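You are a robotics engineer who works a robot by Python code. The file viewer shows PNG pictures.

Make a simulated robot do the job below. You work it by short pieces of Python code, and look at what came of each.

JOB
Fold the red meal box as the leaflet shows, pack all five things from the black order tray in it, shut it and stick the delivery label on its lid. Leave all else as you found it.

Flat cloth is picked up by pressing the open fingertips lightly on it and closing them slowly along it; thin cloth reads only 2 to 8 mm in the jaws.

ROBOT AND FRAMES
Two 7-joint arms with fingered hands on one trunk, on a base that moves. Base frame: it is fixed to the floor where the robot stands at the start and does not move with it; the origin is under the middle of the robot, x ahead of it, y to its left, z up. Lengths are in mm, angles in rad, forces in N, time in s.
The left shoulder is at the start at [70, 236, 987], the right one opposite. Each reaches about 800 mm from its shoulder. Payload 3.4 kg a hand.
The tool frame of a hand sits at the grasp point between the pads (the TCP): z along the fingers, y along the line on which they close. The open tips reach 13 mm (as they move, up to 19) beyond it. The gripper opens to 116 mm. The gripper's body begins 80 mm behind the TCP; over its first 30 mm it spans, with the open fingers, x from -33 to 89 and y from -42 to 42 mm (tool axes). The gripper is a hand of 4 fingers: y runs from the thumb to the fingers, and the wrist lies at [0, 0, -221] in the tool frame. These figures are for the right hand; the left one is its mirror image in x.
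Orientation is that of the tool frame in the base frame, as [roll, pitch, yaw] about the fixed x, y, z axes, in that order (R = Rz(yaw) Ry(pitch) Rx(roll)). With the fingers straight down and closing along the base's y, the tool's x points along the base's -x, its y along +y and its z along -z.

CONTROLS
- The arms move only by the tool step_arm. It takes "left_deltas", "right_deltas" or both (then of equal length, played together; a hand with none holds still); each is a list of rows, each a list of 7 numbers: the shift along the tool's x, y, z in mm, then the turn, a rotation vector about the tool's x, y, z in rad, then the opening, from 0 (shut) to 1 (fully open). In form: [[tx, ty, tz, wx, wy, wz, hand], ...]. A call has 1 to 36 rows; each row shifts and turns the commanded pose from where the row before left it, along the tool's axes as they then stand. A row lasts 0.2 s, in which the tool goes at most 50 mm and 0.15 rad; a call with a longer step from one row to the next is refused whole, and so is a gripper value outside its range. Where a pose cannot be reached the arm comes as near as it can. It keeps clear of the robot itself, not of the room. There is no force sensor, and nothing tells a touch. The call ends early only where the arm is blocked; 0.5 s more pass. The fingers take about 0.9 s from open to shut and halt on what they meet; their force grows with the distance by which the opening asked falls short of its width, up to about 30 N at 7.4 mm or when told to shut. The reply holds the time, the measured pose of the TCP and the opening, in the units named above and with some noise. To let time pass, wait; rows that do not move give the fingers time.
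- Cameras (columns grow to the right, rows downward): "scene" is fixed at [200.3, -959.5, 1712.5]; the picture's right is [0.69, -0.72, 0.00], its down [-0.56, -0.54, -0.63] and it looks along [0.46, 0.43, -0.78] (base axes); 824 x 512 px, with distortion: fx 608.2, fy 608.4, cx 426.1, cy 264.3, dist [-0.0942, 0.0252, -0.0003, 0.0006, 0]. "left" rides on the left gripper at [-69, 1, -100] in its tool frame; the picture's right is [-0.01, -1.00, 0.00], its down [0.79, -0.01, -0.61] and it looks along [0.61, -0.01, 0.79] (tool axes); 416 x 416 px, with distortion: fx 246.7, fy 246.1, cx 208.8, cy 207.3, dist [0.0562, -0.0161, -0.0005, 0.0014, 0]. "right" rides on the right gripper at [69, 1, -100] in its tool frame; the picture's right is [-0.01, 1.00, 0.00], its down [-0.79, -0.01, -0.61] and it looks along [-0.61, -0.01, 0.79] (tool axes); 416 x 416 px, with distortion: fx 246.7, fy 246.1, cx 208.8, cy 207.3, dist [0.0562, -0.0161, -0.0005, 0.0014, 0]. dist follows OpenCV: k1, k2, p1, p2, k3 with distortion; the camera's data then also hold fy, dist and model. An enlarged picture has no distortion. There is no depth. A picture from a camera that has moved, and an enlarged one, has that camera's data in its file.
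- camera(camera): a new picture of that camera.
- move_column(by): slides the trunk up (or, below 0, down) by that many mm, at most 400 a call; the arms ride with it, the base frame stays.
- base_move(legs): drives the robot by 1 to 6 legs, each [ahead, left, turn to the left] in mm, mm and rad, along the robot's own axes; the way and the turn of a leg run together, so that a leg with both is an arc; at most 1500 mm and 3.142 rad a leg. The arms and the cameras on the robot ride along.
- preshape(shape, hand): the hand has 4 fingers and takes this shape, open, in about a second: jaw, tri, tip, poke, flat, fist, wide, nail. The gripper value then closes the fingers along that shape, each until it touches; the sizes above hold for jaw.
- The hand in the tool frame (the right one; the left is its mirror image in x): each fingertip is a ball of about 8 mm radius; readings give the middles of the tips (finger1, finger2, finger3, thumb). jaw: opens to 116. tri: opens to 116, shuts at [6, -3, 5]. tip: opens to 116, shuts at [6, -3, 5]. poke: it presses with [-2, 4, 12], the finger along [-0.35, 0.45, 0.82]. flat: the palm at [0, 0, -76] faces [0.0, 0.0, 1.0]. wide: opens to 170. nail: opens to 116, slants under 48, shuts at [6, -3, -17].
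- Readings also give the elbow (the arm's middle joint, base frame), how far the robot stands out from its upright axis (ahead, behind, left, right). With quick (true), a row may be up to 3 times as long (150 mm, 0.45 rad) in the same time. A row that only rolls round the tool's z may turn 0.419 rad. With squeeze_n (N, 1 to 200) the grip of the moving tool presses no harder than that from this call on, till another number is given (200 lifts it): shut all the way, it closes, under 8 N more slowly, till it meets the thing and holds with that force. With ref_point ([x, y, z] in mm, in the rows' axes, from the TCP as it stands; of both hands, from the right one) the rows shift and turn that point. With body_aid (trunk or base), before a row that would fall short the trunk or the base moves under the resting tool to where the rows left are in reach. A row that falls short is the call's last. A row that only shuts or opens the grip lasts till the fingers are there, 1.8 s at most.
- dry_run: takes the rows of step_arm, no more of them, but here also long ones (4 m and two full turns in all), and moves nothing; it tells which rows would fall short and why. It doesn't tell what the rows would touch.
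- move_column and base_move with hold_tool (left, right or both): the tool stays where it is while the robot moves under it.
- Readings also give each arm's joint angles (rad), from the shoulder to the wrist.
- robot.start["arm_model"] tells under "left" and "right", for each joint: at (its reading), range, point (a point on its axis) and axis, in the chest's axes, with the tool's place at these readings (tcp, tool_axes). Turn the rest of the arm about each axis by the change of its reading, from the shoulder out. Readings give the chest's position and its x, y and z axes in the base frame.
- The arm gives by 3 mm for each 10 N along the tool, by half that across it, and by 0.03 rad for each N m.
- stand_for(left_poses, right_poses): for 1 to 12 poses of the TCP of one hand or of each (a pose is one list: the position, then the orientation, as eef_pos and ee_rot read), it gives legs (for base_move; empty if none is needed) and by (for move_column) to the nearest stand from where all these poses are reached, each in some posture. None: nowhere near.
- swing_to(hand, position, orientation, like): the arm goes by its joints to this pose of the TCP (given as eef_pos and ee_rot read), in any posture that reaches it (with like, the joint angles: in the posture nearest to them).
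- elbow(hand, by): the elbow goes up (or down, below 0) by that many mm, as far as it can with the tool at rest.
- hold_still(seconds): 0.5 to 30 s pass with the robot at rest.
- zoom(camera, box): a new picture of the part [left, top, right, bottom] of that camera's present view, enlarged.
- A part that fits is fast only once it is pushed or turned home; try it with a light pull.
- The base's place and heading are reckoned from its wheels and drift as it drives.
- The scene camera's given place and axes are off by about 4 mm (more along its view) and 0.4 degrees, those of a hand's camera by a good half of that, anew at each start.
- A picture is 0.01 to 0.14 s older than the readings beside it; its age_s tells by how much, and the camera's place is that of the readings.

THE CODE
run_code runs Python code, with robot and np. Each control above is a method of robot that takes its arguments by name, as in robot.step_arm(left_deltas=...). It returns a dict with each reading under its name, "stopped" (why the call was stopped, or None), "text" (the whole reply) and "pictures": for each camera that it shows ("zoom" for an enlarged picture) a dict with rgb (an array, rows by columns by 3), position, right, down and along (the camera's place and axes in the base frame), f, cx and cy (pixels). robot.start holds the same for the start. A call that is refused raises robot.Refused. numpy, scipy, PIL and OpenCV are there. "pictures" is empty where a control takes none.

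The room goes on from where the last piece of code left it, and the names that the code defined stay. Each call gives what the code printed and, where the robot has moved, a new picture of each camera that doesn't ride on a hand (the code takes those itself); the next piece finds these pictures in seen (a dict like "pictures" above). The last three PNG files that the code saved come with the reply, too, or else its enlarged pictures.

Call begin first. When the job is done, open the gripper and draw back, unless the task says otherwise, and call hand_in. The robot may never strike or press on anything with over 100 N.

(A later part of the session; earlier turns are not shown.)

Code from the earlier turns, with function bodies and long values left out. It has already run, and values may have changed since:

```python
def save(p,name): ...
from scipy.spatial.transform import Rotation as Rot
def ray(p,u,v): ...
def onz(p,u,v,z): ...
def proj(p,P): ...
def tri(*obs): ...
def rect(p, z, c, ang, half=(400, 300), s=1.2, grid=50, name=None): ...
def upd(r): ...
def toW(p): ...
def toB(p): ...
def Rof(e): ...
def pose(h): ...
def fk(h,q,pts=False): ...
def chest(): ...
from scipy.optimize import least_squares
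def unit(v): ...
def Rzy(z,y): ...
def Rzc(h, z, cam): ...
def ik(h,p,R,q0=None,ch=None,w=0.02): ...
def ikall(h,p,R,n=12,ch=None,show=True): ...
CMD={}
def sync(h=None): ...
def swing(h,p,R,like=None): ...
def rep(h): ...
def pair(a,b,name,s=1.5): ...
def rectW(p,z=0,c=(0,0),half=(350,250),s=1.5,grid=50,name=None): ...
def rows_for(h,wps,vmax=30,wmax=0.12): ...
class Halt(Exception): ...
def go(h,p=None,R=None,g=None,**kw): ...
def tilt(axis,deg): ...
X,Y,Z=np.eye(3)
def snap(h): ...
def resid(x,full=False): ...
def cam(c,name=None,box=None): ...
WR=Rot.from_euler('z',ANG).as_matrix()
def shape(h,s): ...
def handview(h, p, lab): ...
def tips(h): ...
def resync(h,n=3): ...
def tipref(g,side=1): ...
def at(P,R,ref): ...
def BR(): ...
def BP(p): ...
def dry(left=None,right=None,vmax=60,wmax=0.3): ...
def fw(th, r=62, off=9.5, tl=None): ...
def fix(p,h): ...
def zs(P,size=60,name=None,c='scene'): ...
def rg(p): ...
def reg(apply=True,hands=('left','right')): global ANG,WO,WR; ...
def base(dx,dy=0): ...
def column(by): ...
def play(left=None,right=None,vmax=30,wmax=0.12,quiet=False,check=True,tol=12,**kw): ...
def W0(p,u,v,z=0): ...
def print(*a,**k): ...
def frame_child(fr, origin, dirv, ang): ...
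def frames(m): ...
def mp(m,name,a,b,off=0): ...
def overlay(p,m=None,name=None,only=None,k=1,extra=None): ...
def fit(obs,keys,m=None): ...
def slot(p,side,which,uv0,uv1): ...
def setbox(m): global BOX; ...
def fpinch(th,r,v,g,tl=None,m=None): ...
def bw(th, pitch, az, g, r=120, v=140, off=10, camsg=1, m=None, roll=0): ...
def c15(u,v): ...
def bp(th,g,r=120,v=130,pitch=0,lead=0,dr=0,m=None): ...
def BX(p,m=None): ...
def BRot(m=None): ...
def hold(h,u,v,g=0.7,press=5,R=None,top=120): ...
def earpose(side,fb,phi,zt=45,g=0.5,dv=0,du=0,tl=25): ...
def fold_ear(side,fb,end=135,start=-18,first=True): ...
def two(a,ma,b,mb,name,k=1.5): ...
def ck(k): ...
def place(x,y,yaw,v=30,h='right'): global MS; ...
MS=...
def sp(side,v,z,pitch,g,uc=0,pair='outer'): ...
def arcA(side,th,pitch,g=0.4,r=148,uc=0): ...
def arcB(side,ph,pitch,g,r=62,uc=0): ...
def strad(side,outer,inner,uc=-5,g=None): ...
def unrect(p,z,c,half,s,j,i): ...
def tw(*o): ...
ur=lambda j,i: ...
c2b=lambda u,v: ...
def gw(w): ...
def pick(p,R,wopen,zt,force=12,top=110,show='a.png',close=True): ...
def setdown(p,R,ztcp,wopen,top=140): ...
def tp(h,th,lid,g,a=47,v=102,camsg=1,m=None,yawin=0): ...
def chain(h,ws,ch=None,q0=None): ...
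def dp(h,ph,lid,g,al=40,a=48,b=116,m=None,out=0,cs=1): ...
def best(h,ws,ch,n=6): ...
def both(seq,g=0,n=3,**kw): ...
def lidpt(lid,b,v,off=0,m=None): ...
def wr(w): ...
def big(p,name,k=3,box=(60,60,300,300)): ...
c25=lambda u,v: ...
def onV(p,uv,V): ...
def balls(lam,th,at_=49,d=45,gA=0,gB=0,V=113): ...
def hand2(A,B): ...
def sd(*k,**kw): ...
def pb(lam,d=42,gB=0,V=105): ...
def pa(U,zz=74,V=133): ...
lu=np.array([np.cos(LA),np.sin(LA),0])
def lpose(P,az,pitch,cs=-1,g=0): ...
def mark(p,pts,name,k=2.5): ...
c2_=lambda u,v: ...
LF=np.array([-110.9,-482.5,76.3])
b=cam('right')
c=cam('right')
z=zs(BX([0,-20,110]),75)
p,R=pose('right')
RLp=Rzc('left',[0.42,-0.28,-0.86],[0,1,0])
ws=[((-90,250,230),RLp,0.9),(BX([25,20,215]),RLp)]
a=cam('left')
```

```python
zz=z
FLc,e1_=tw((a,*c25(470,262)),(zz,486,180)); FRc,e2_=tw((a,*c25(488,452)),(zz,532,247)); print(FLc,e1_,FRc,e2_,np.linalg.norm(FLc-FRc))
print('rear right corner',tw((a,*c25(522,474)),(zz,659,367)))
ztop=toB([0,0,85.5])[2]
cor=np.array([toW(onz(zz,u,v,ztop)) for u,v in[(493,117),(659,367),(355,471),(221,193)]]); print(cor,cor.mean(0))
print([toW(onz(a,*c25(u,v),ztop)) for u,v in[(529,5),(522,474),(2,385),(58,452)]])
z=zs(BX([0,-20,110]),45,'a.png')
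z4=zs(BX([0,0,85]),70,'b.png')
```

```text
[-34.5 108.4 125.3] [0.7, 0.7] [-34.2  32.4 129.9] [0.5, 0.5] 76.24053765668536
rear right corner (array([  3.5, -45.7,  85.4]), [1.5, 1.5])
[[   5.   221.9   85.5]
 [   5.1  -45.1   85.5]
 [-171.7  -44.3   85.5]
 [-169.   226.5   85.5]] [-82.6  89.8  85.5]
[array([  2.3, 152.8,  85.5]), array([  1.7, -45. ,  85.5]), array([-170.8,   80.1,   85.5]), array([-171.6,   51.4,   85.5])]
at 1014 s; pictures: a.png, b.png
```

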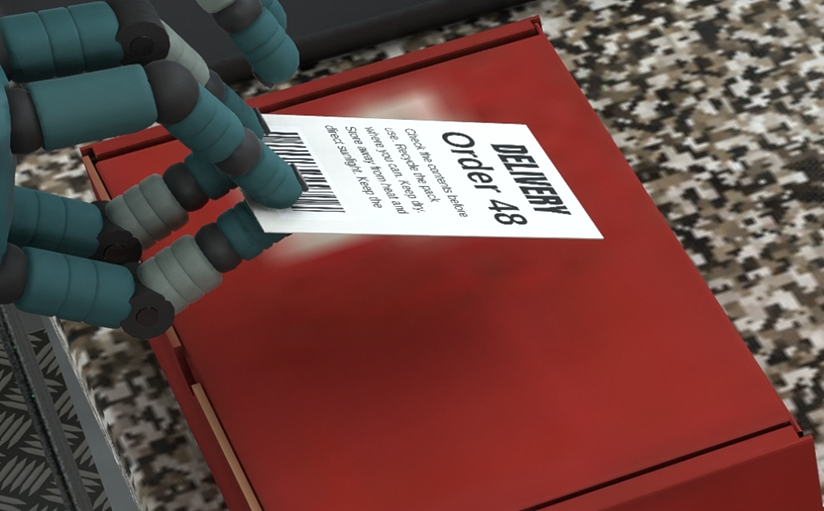

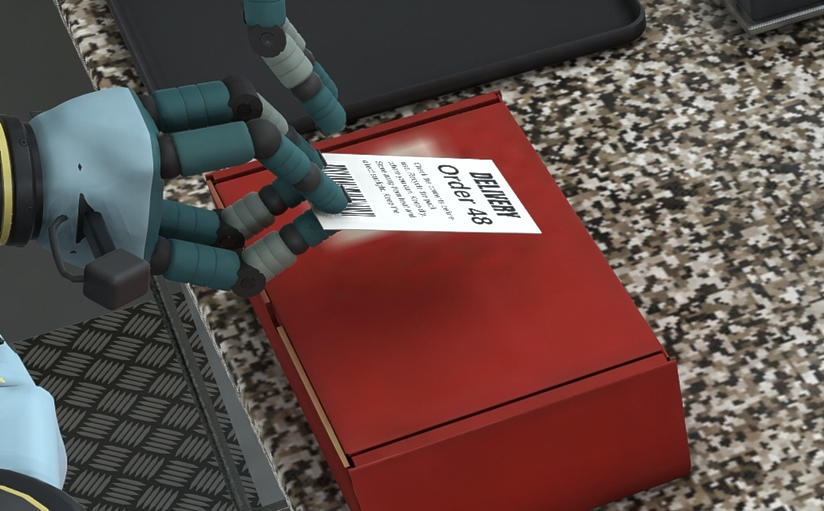

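```python
LW,LLn=76.2,115.4
def lab(x):
    R=Rot.from_euler('xyz',x[3:],degrees=True).as_matrix(); P=x[:3]
    return {k:P+R@np.array(v) for k,v in dict(FL=(0,LW/2,0),FR=(0,-LW/2,0),NL=(-LLn,LW/2,0),NR=(-LLn,-LW/2,0)).items()},R
def labfit(obs,lines=(),x0=(-34,70,127,0,19,0)):
    def f(x):
        c,_=lab(x); o=[(proj(p,toB(c[k]))[0]-np.array(uv))*w for p,uv,k,w in obs]
        for p,uv,k1,k2,w in lines:
            o_,d=ray(p,*uv); o_=toW(o_); d=WR.T@d; e=unit(c[k2]-c[k1]); n=unit(np.cross(d,e)); o.append([w*n@(c[k1]-o_)])
        return np.concatenate(o)
    s=least_squares(f,np.array(x0,float)); print(np.round(s.x,1),'res',np.round(s.fun,1)); return s.x
x=labfit([(z,(527,125),'FL',0.4),(z,(603,238),'FR',0.4),(z,(265,233),'NR',0.4),(a,c25(470,262),'FL',1),(a,c25(488,452),'FR',1)],[(z,(300,115),'FL','NL',1),(a,c25(247,381),'FL','NL',1),(a,c25(281,604),'FR','NR',1)])
c,RL_=lab(x); p,R=CMD['right']; relR=R.T@RL_; relP=R.T@(x[:3]-p); print(relP,Rot.from_matrix(relR).as_euler('xyz',degrees=True))
def labpose(P,pitch,yaw=-0.3,roll=0):
    Rl=Rot.from_euler('xyz',[roll,pitch,yaw],degrees=True).as_matrix(); Rh=Rl@relR.T; return (np.array(P,float)-Rh@relP,Rh)
TG=np.array([-84+57.7,69.8,85.5])
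w=labpose(TG+[0,0,10],19.5); print(w)
play(right=[w],vmax=5,wmax=0.03); resync('right',2)
a=cam('left'); big(a,'a.png',2.5); z=zs(BX([0,-20,100]),45,'b.png'); b=cam('right'); big(b,'c.png',2)
```

```text
[-34.1  70.1 126.8  -3.2  21.4  -0.7] res [-0.6  0.2  0.4  0.3 -1.  -0.2  0.8 -0.1  0.4 -0.8 -0.7 -0.5 -0.2]
[  2.2  -3.8 107.2] [129.8 -89.4 -42.7]
(array([-128.4,   71.9,  128.5]), array([[-0. , -0.3,  0.9],
       [-1. ,  0.1,  0. ],
       [-0.1, -0.9, -0.3]]))
right p [-128.2   69.6  129. ] err [ 0.1 -2.3  0.5] rot [-0.  -0.1  0.1] w 9.6 q [1.21, 0.28, -1.64, 1.9, -0.04, -1.61, -1.46]
at 1017 s; pictures: scene, a.png, b.png, c.png
```

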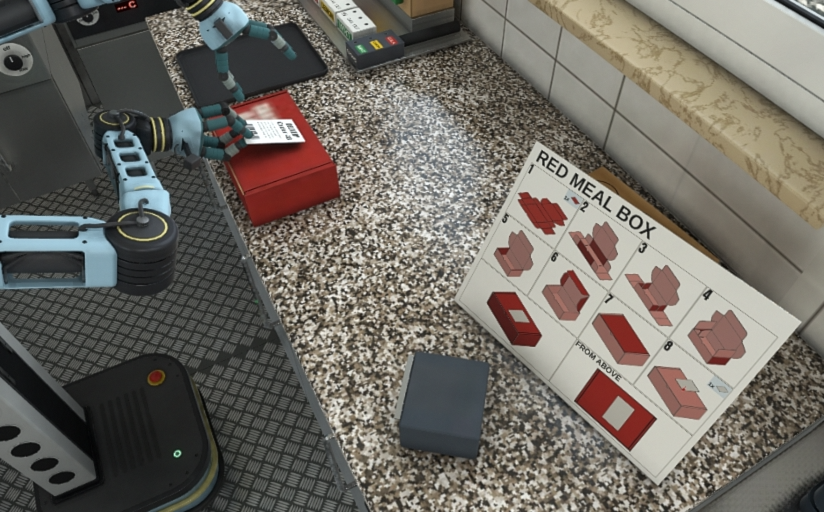

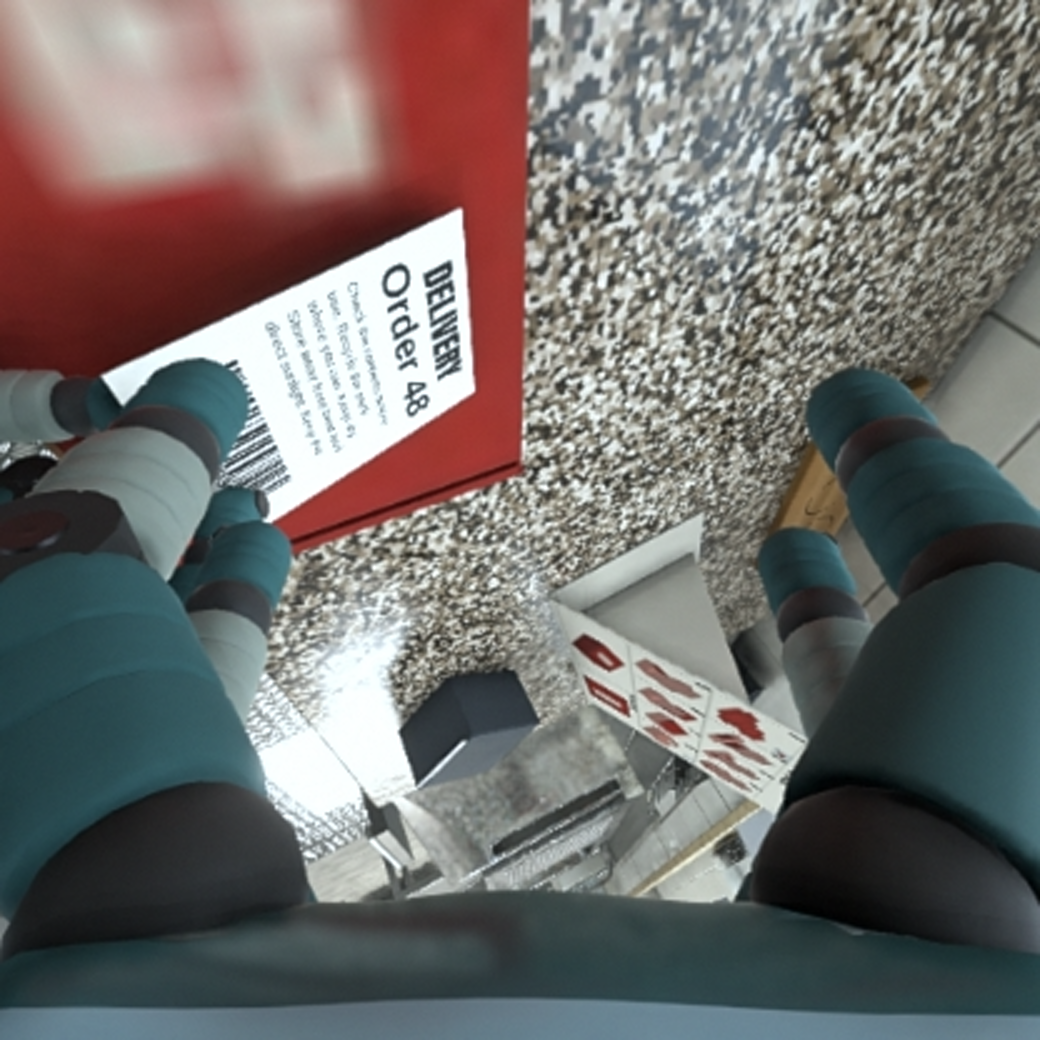

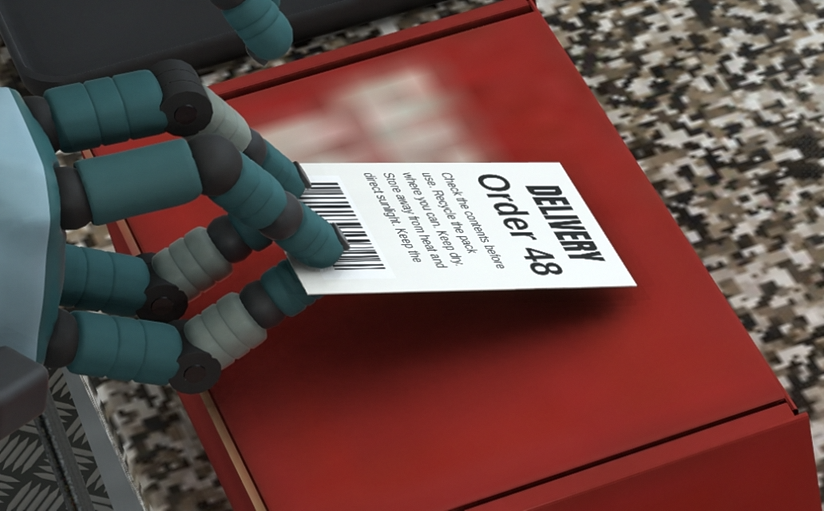

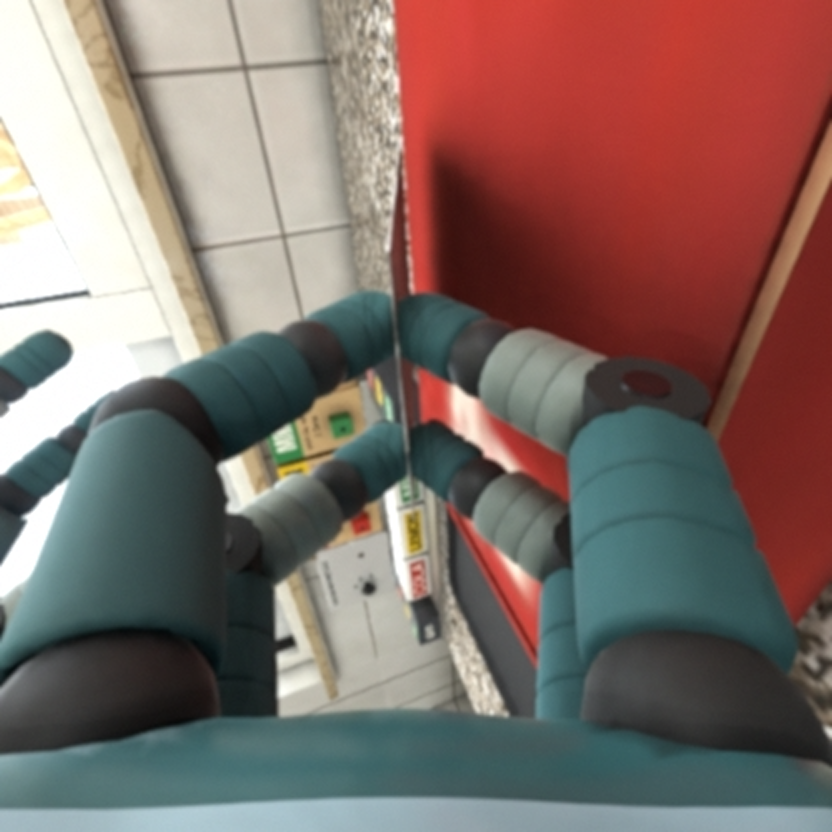

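```python
x=labfit([(z,(559,162),'FL',0.4),(z,(637,286),'FR',0.4),(z,(306,293),'NR',0.4),(a,c25(461,208),'FL',1),(a,c25(475,391),'FR',1),(a,c25(101,376),'NL',1)],[(z,(310,163),'FL','NL',1),(a,c25(275,523),'FR','NR',1)])
c,RL_=lab(x); p,R=CMD['right']; relR=R.T@RL_; relP=R.T@(x[:3]-p); print(relP)
print('lid',[np.round(toW(onz(z,u,v,ztop)),1) for u,v in[(787,402),(533,12),(416,511)]])
play(right=[labpose(TG+[0,0,6],23)],vmax=3,wmax=0.03,quiet=True)
e=pose('right')[0]-CMD['right'][0]; print(e)
play(right=[labpose(TG+[0,0,1.5],23)],vmax=1.5); resync('right',2)
a=cam('left'); big(a,'a.png',2.5); z=zs(BX([0,-20,100]),45,'b.png'); b=cam('right'); big(b,'c.png',2)
```

```text
[-25.4  70.2  95.5  -0.1  20.   -0.1] res [-0.2  0.4 -0.1 -0.1 -0.2 -0.   0.5 -0.3  0.2  0.1  0.1  0.2 -0.1  0.3]
[ -0.2  -3.3 108.1]
lid [array([  0.4, -36. ,  85.5]), array([  1.4, 211.6,  85.5]), array([-127.5,  -27.7,   85.5])]
[0.7 1.6 0.5]
right p [-127.8   71.3  126.2] err [-0.5  1.6  0.5] rot [ 0.3 -0.1  0. ] w 9.6 q [1.2, 0.28, -1.61, 1.9, 0.01, -1.61, -1.48]
at 1020 s; pictures: scene, a.png, b.png, c.png
```

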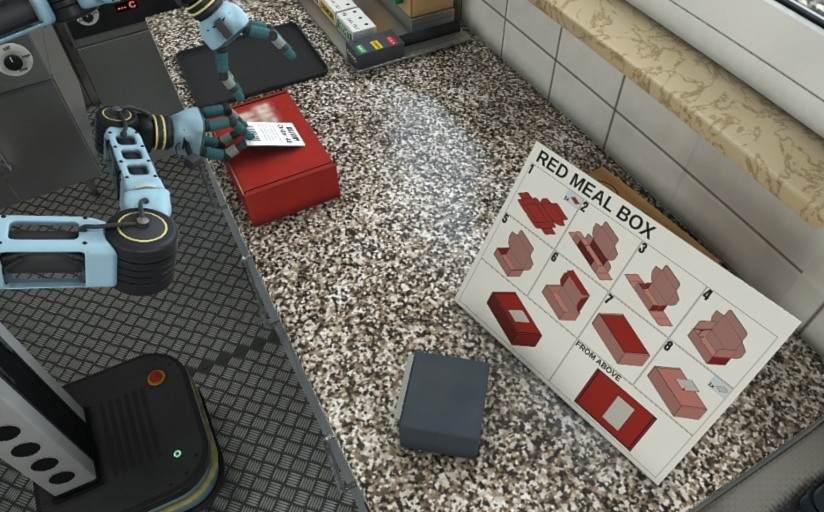

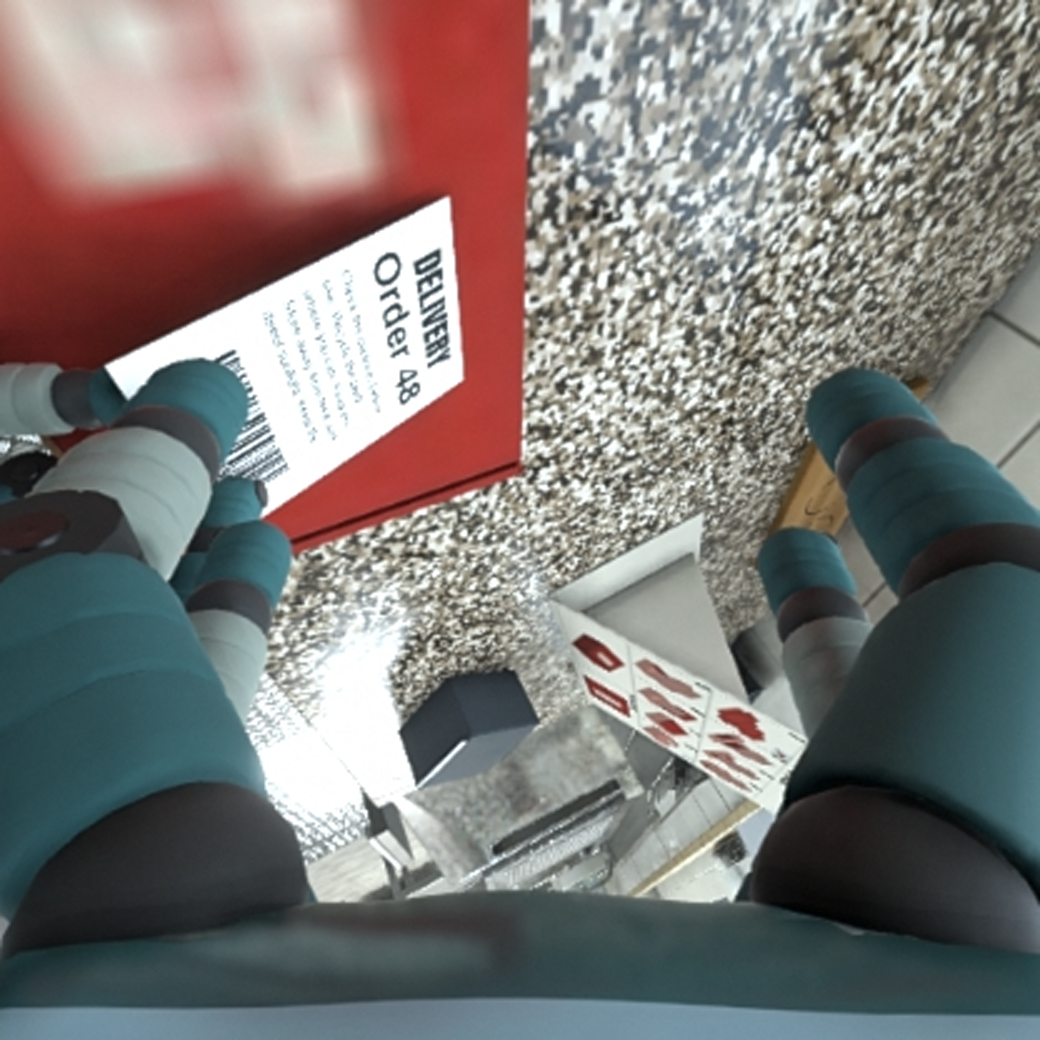

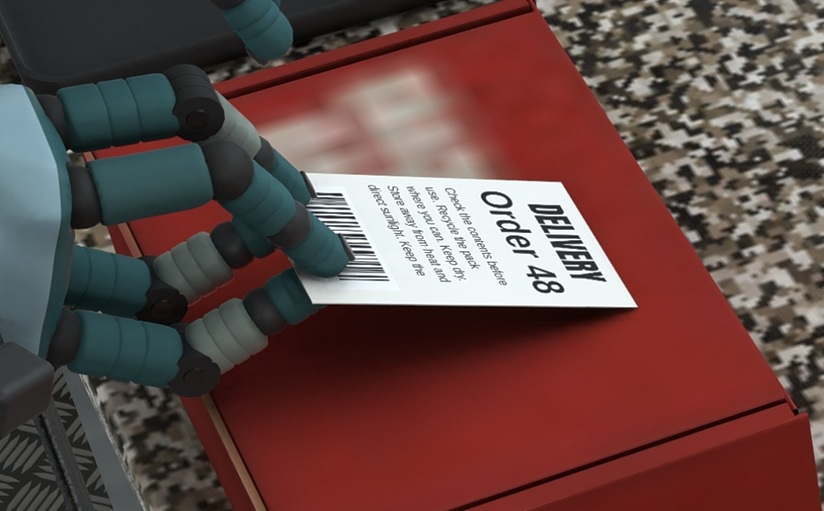

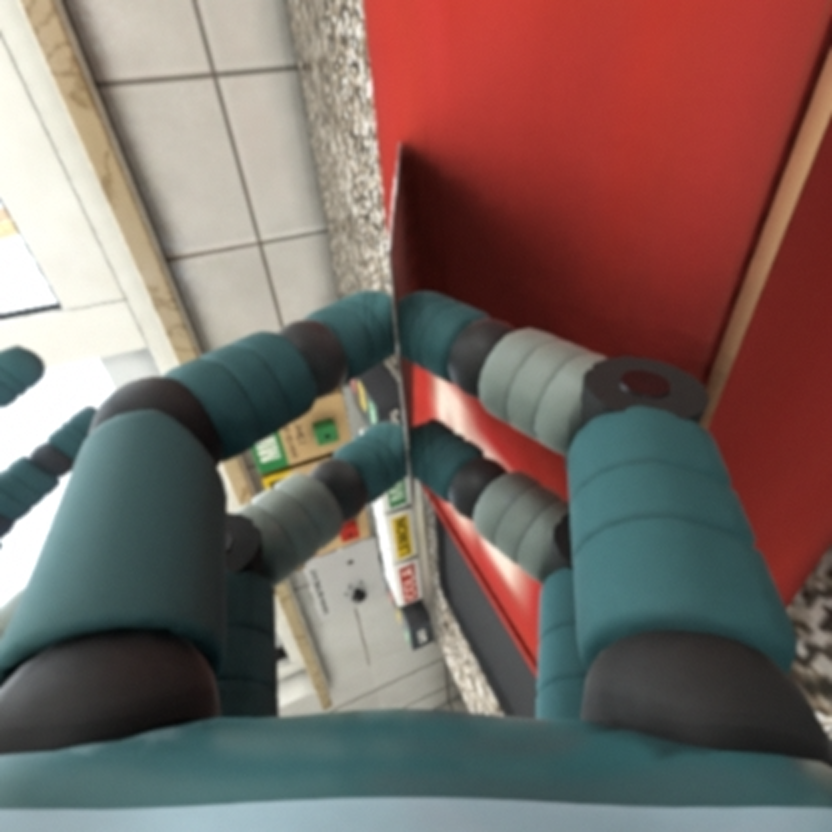

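```python
print([np.round(toW(onz(z,u,v,ztop)),1) for u,v in[(562,182),(638,307)]],[np.round(toW(onz(a,*c25(u,v),ztop)),1) for u,v in[(449,196),(464,378)]])
p,R=CMD['right']; PIN=np.array([0,-1.5,2.]); Fe=p+R@relP; print('far edge by hand',Fe)
pin0=p+R@PIN; R00=R.copy(); sgn=np.sign(R[:,0]@Y)
def piv(beta,hp,dz=-2.0,back=0,g=0):
    Rb=tilt(Y,beta-23); pin=Fe+[0,0,dz]+Rb@(pin0-Fe); Rh=Rb@R00@tilt(X,sgn*(hp-beta))
    return (pin-Rh@PIN+[-back,0,0],Rh,g)
for be,hp in((23,23),(19,29),(15.5,35)): w=piv(be,hp); print(np.round(w[0]),np.round(w[1][:,2],2))
RP=Rzc('left',[0.25,-0.45,-0.86],[1,0,0]); print(np.round(RP,2))
tl=np.array([[sx*19,sy*8,5] for sx in(1,-1) for sy in(1,-1)]); rel=tl@RP.T; print(np.round(rel,1))
i0=np.argmin(rel[:,2]); TL=tl[i0]
dry(right=[piv(19,29),piv(15.5,35),piv(15.5,35,back=40)],vmax=50)
dry(left=[(at([-42,70,150],RP,TL),RP,0.0),(at([-42,70,97],RP,TL),RP)],vmax=50)
```

```text
[array([-25. , 110.5,  85.5]), array([-26. ,  33.5,  85.5])] [array([-26. , 107.6,  85.5]), array([-26.4,  31.9,  85.5])]
far edge by hand [-26.6  71.5  87.3]
[-128.   71.  124.] [ 0.9  0.  -0.4]
[-130.   71.  117.] [ 0.9  0.  -0.5]
[-132.   71.  111.] [ 0.8  0.  -0.6]
[[-1.   0.   0.2]
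 [-0.1  0.9 -0.5]
 [-0.2 -0.5 -0.9]]
[[-17.2   2.6 -12.2]
 [-17.2 -11.5  -4.8]
 [ 19.6   7.   -3.8]
 [ 19.6  -7.1   3.6]]
right 3 every row is in reach
right fingertips at the last pose, as now bent (base frame): [[553.0, -111.0, 985.0], [564.0, -75.0, 986.0], [570.0, -77.0, 995.0], [560.0, -114.0, 994.0]]
left 7 every row is in reach
left fingertips at the last pose, as now bent (base frame): [[734.0, -100.0, 961.0], [698.0, -93.0, 952.0], [666.0, -195.0, 1008.0], [701.0, -201.0, 1017.0]]
at 1020 s; pictures: scene
```

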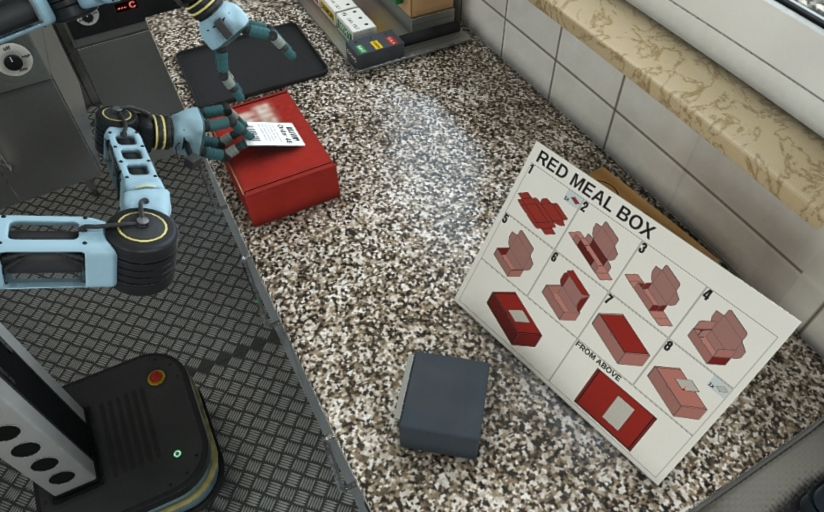

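```python
play(left=[((-50,150,235),None,0.3),(at([-38,85,175],RP,TL),RP,0.0)],quiet=True)
play(right=[piv(23,23)+(2,),piv(21,26)+(2,),piv(19,29)+(2,),piv(17,32)+(2,),piv(15.5,35)+(2,)])
z=zs(BX([0,-20,100]),45,'b.png'); b=cam('right')
resync('left',2)
play(left=[(at([-40,71,125],RP,TL),RP),(at([-40,71,106],RP,TL),RP)],vmax=8); print(tips('left'))
a=cam('left'); pair(a,b,'a.png'); z=zs(BX([0,-20,100]),45,'c.png')
```

```text
right p [-132.6   71.9  111.8] err [-0.6  0.9  0.6] rot [-0.2  0.2 -0.5] w 9.5 q [1.2, 0.28, -1.51, 1.88, 0.25, -1.58, -1.57]
left p [-22.6  69.4 118. ] err [ 0.2  1.  -0.2] rot [ 0.1  0.  -0.1] w 0.0 q [1.36, 0.31, -1.23, 1.06, -1.7, 1.2, -0.82]
[[ -3.3  73.1 117.2]
 [-40.3  69.5 108. ]
 [-40.3  60.5 112.8]
 [ -4.5  65.8 121.8]]
at 1031 s; pictures: scene, b.png, a.png, c.png
```

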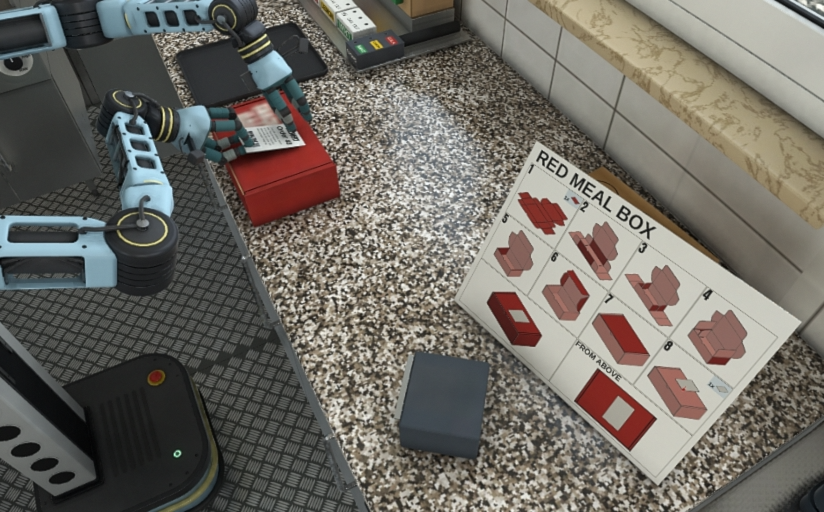

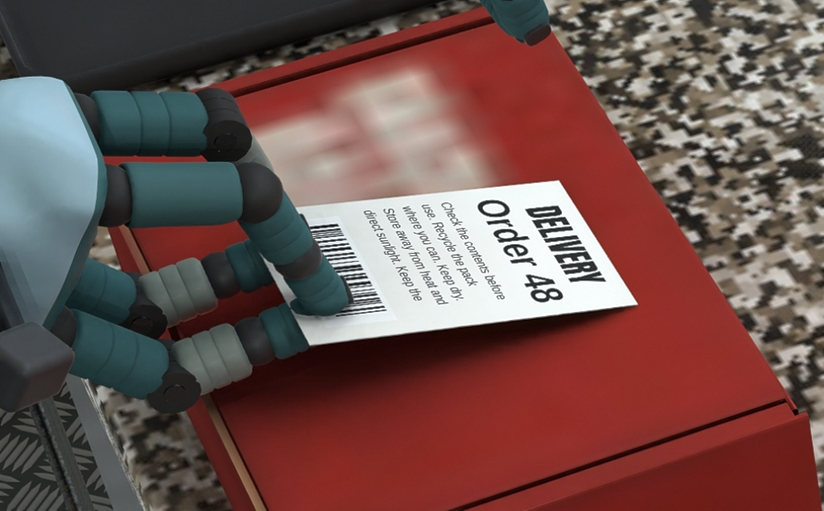

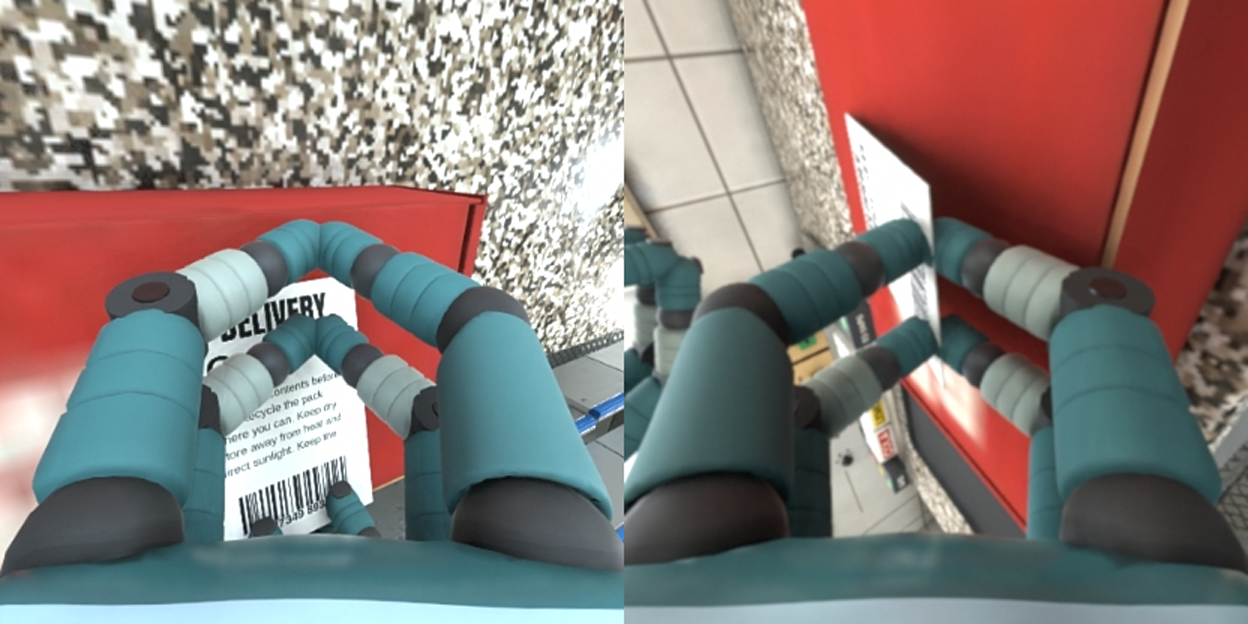

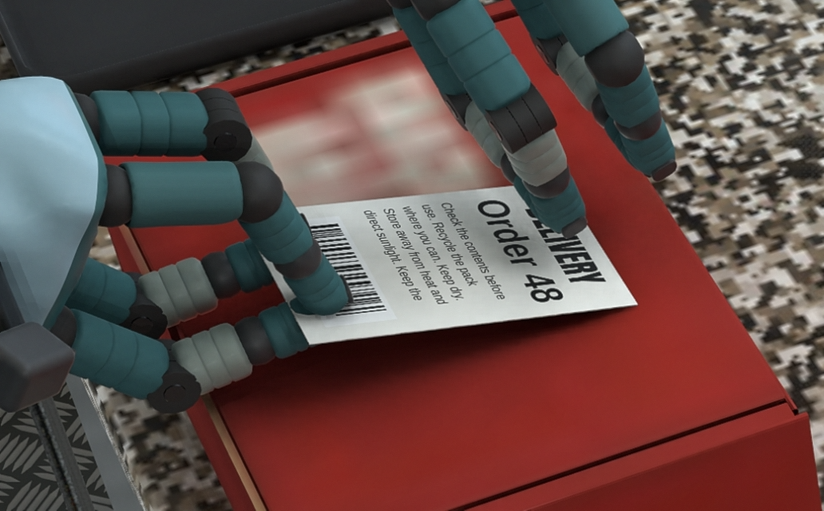

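```python
play(left=[(at([-40,71,96],RP,TL),RP)],vmax=2); print(tips('left')[1])
z=zs(BX([0,-20,100]),45,'a.png'); b=cam('right')
play(right=[(None,None,0.09,3)],left=[(at([-40,71,95.3],RP,TL),RP,0,3)],quiet=True)
b2=cam('right'); pair(b,b2,'b.png'); z=zs(BX([0,-20,100]),45,'c.png'); rep('right'); rep('left')
```

```text
left p [-22.6  69.3 108. ] err [ 0.3  0.9 -0.2] rot [ 0.1  0.  -0.1] w 0.0 q [1.34, 0.31, -1.24, 1.06, -1.7, 1.18, -0.83]
[-40.3  69.4  98. ]
right p [-132.6   72.2  111.3] err [-0.6  1.2  0.1] rot [-0.1  0.3 -0.4] w 11.5 q [1.2, 0.28, -1.51, 1.88, 0.25, -1.58, -1.57]
left p [-22.6  69.  107.9] err [0.2 0.7 0.4] rot [ 0.1  0.  -0.1] w 0.0 q [1.34, 0.31, -1.24, 1.06, -1.7, 1.18, -0.83]
at 1033 s; pictures: scene, a.png, b.png, c.png
```

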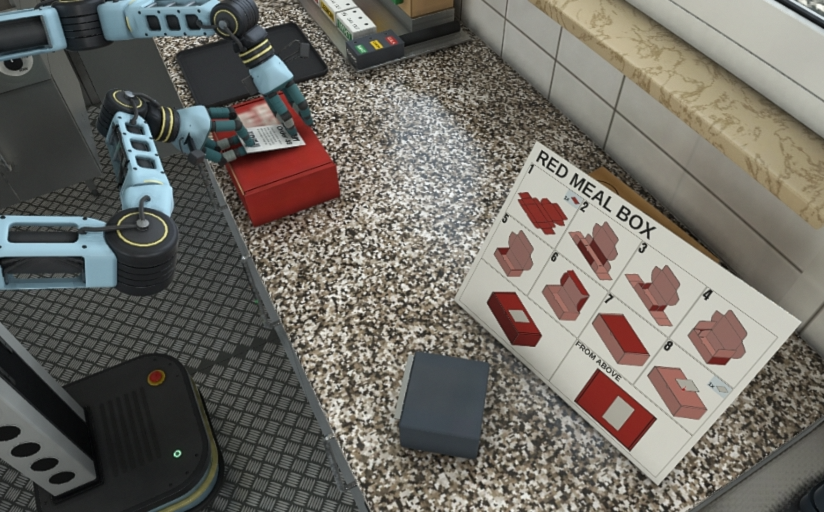

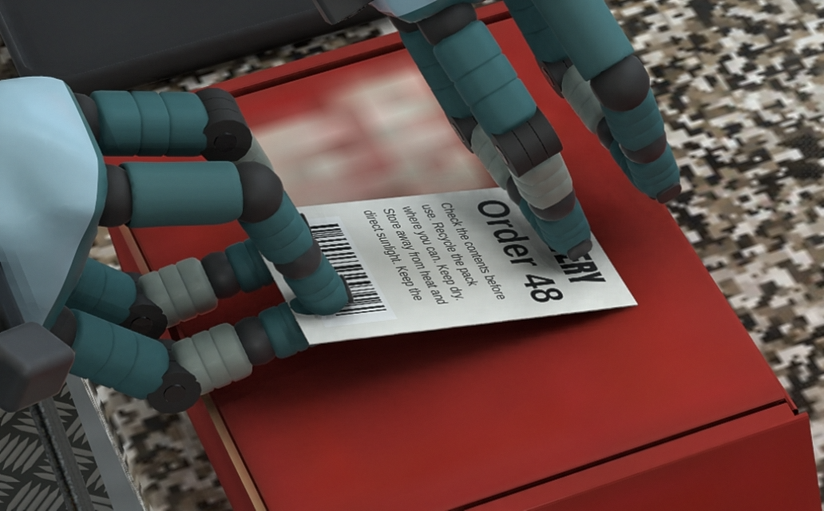

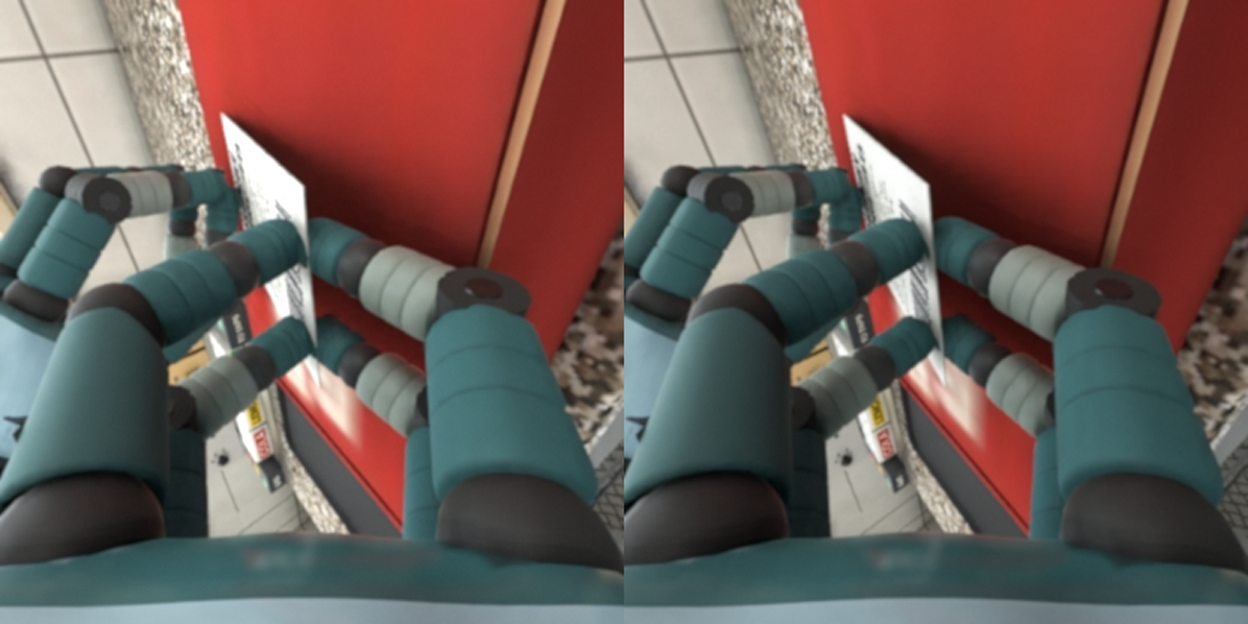

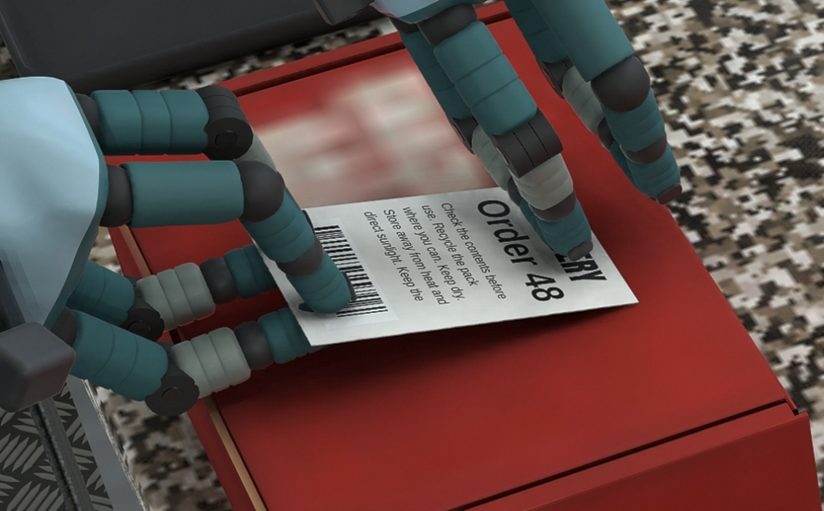

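```python
play(right=[(CMD['right'][0]+[0,0,1.5],None,0.17,3),(None,None,None,2)],left=[(at([-40,71,94],RP,TL),RP,0,3)],squeeze_n=200)
b2=cam('right'); big(b2,'a.png',2); z=zs(BX([0,-20,100]),45,'c.png'); p,R=pose('right'); print(np.round((tips('right')-p)@R,1))
```

```text
left p [-22.1  68.9 106.4] err [0.8 0.6 0.2] rot [ 0.1  0.1 -0.1] w 0.0 q [1.34, 0.31, -1.24, 1.06, -1.7, 1.18, -0.83]
right p [-132.8   71.5  112.2] err [-0.8  0.4 -0.5] rot [-0.1  0.3 -0.4] w 17.5 q [1.2, 0.29, -1.51, 1.88, 0.25, -1.58, -1.57]
[[ 19.    9.8   3.3]
 [-18.5  12.2   2.7]
 [-19.1 -10.5   0.9]
 [ 18.8 -13.8   2.3]]
at 1035 s; pictures: scene, a.png, c.png
```

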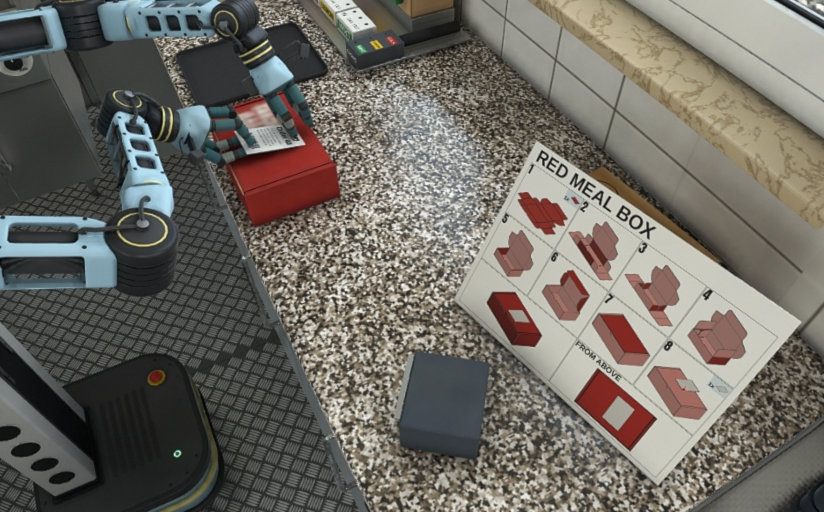

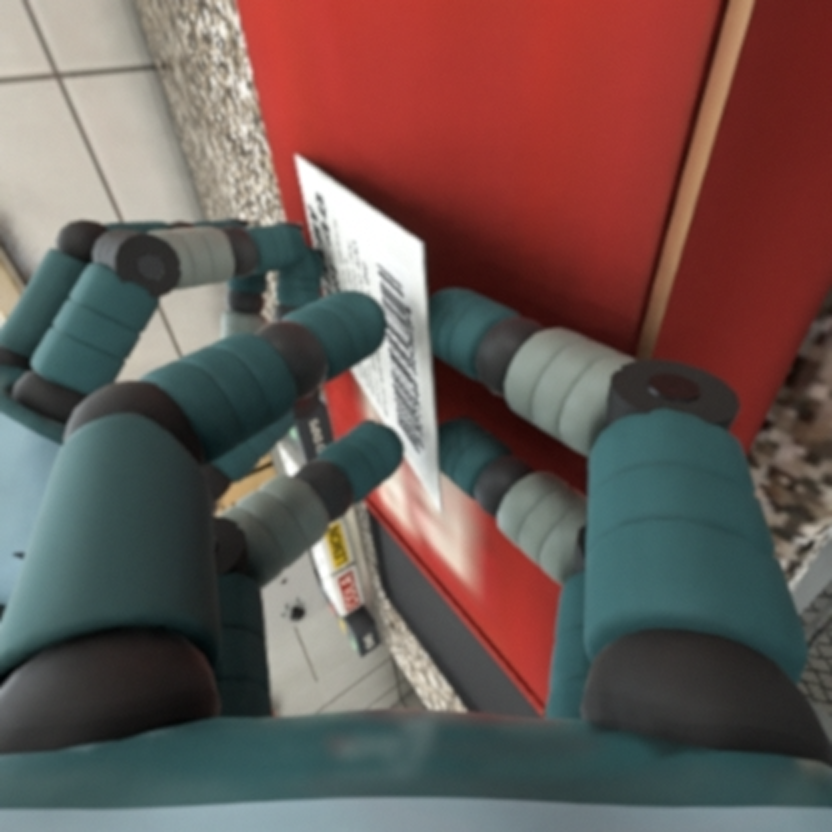

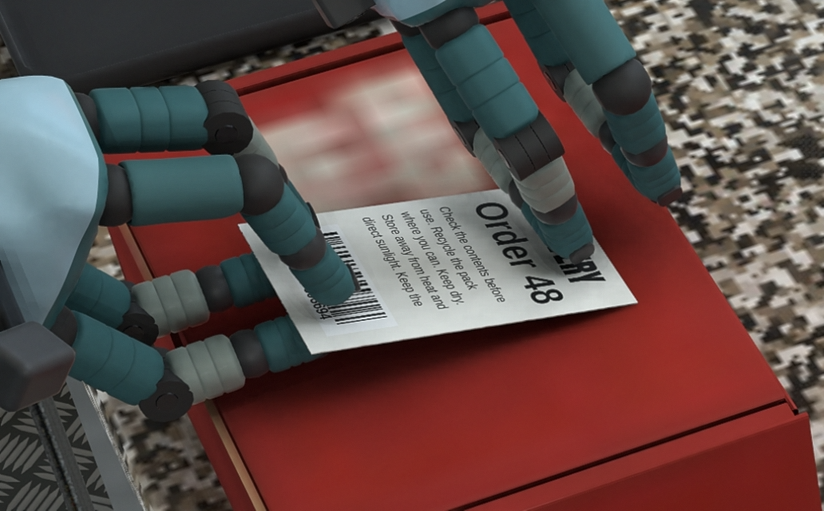

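```python
pr=CMD['right'][0].copy()
play(right=[(pr,None,None,1),(pr+[-9,0,-1],None,None,4),(pr+[-20,0,0],None,None,5),(pr+[-34,0,3],None,None,3)],
     left=[(at([-40,71,93],RP,TL),RP,0,1),(at([-40,71,92.6],RP,TL),RP,0,4),(at([-40,71,90.5],RP,TL),RP,0,5)])
b2=cam('right'); big(b2,'a.png',2); z=zs(BX([0,-20,100]),45,'c.png')
```

```text
left p [-21.9  68.8 104.6] err [0.9 0.5 1.9] rot [0.2 0.2 0. ] w 0.0 q [1.34, 0.3, -1.24, 1.05, -1.7, 1.18, -0.84]
right p [-165.6   72.3  115.7] err [ 0.5  1.3 -0. ] rot [-0.1  0.3 -0.4] w 20.3 q [1.18, 0.29, -1.52, 1.99, 0.24, -1.68, -1.53]
at 1038 s; pictures: scene, a.png, c.png
```

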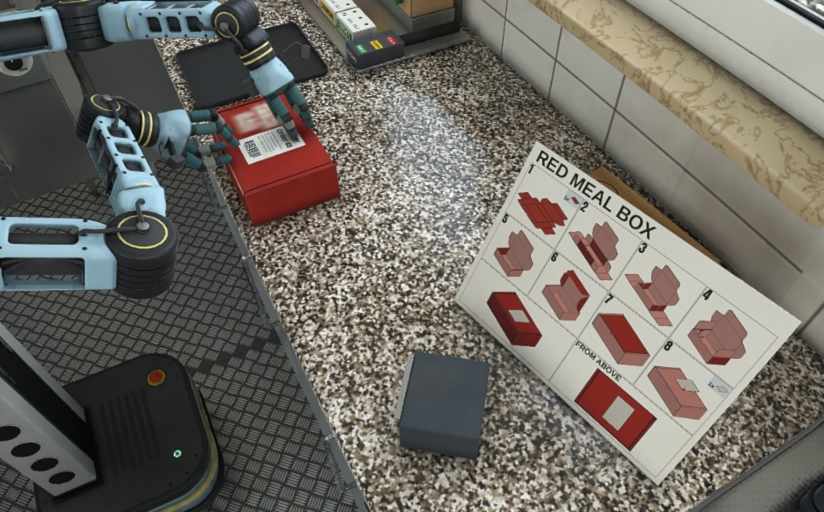

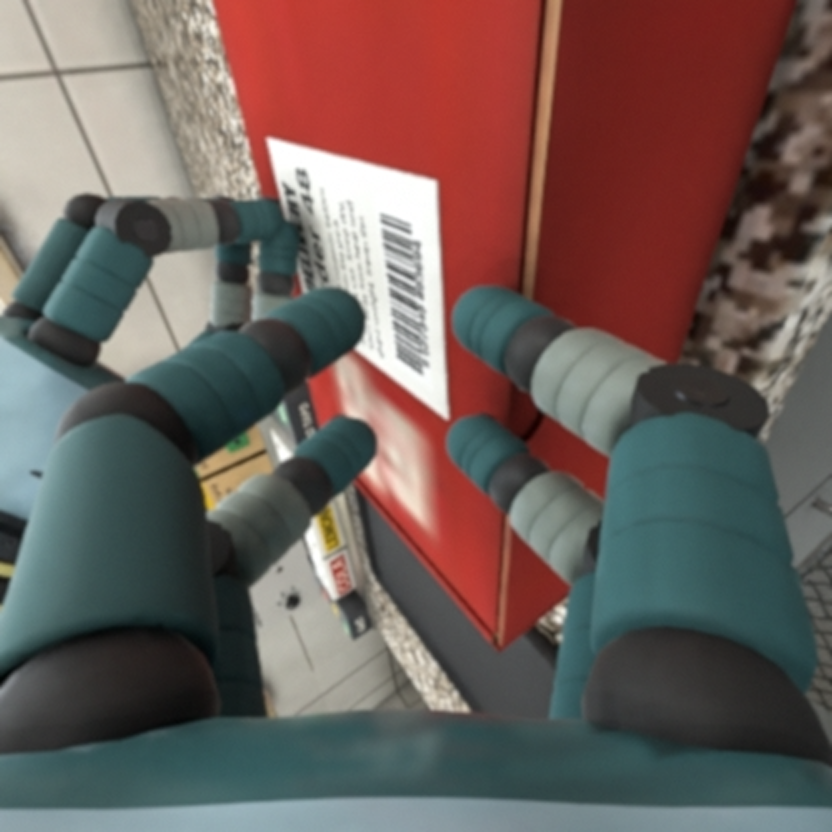

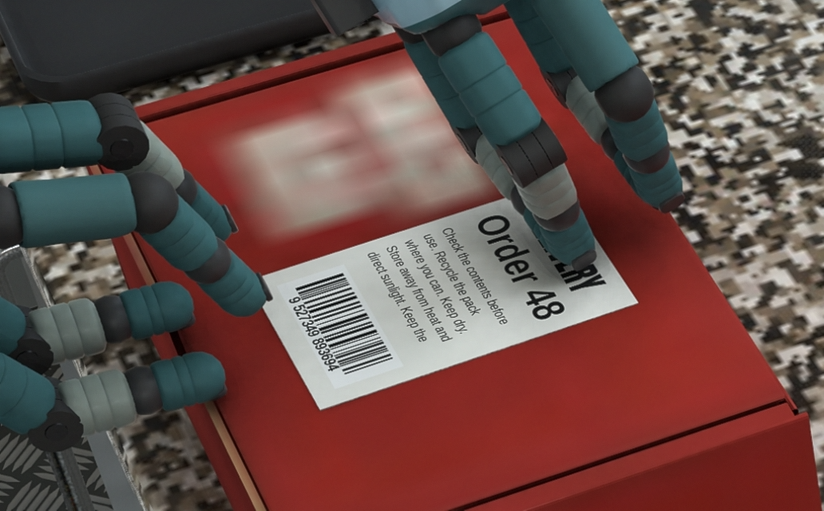

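```python
play(right=[(CMD['right'][0]+[-25,0,25],),((-190,-60,200),)],quiet=True)
play(left=[(at([-40,71,88],RP,TL),RP,0,2),(None,None,None,5)]); print(tips('left')[1])
play(left=[(at([-40,71,105],RP,TL),RP,0,3),(at([-84,71,105],RP,TL),RP),(at([-84,71,95],RP,TL),RP,0,2)],vmax=15,quiet=True)
play(left=[(at([-84,71,87],RP,TL),RP,0,4),(None,None,None,5)]); print(tips('left')[1])
z=zs(BX([0,-20,90]),55,'a.png')
play(left=[(at([-84,71,105],RP,TL),RP,0,3),(at([-84,130,190],RP,TL),RP)],quiet=True)
z=zs(BX([0,-20,90]),55,'b.png')
```

```text
left p [-22.   67.7 102.4] err [ 0.9 -0.7  2.2] rot [ 0.   0.3 -0. ] w 0.0 q [1.33, 0.3, -1.24, 1.04, -1.7, 1.18, -0.84]
[-40.6  67.9  94.1]
left p [-66.8  67.8 101.8] err [ 0.  -0.6  2.6] rot [ 0.   0.2 -0. ] w 0.0 q [1.29, 0.45, -1.26, 1.35, -1.74, 1.17, -0.66]
[-85.4  68.   93.5]
at 1047 s; pictures: scene, a.png, b.png
```

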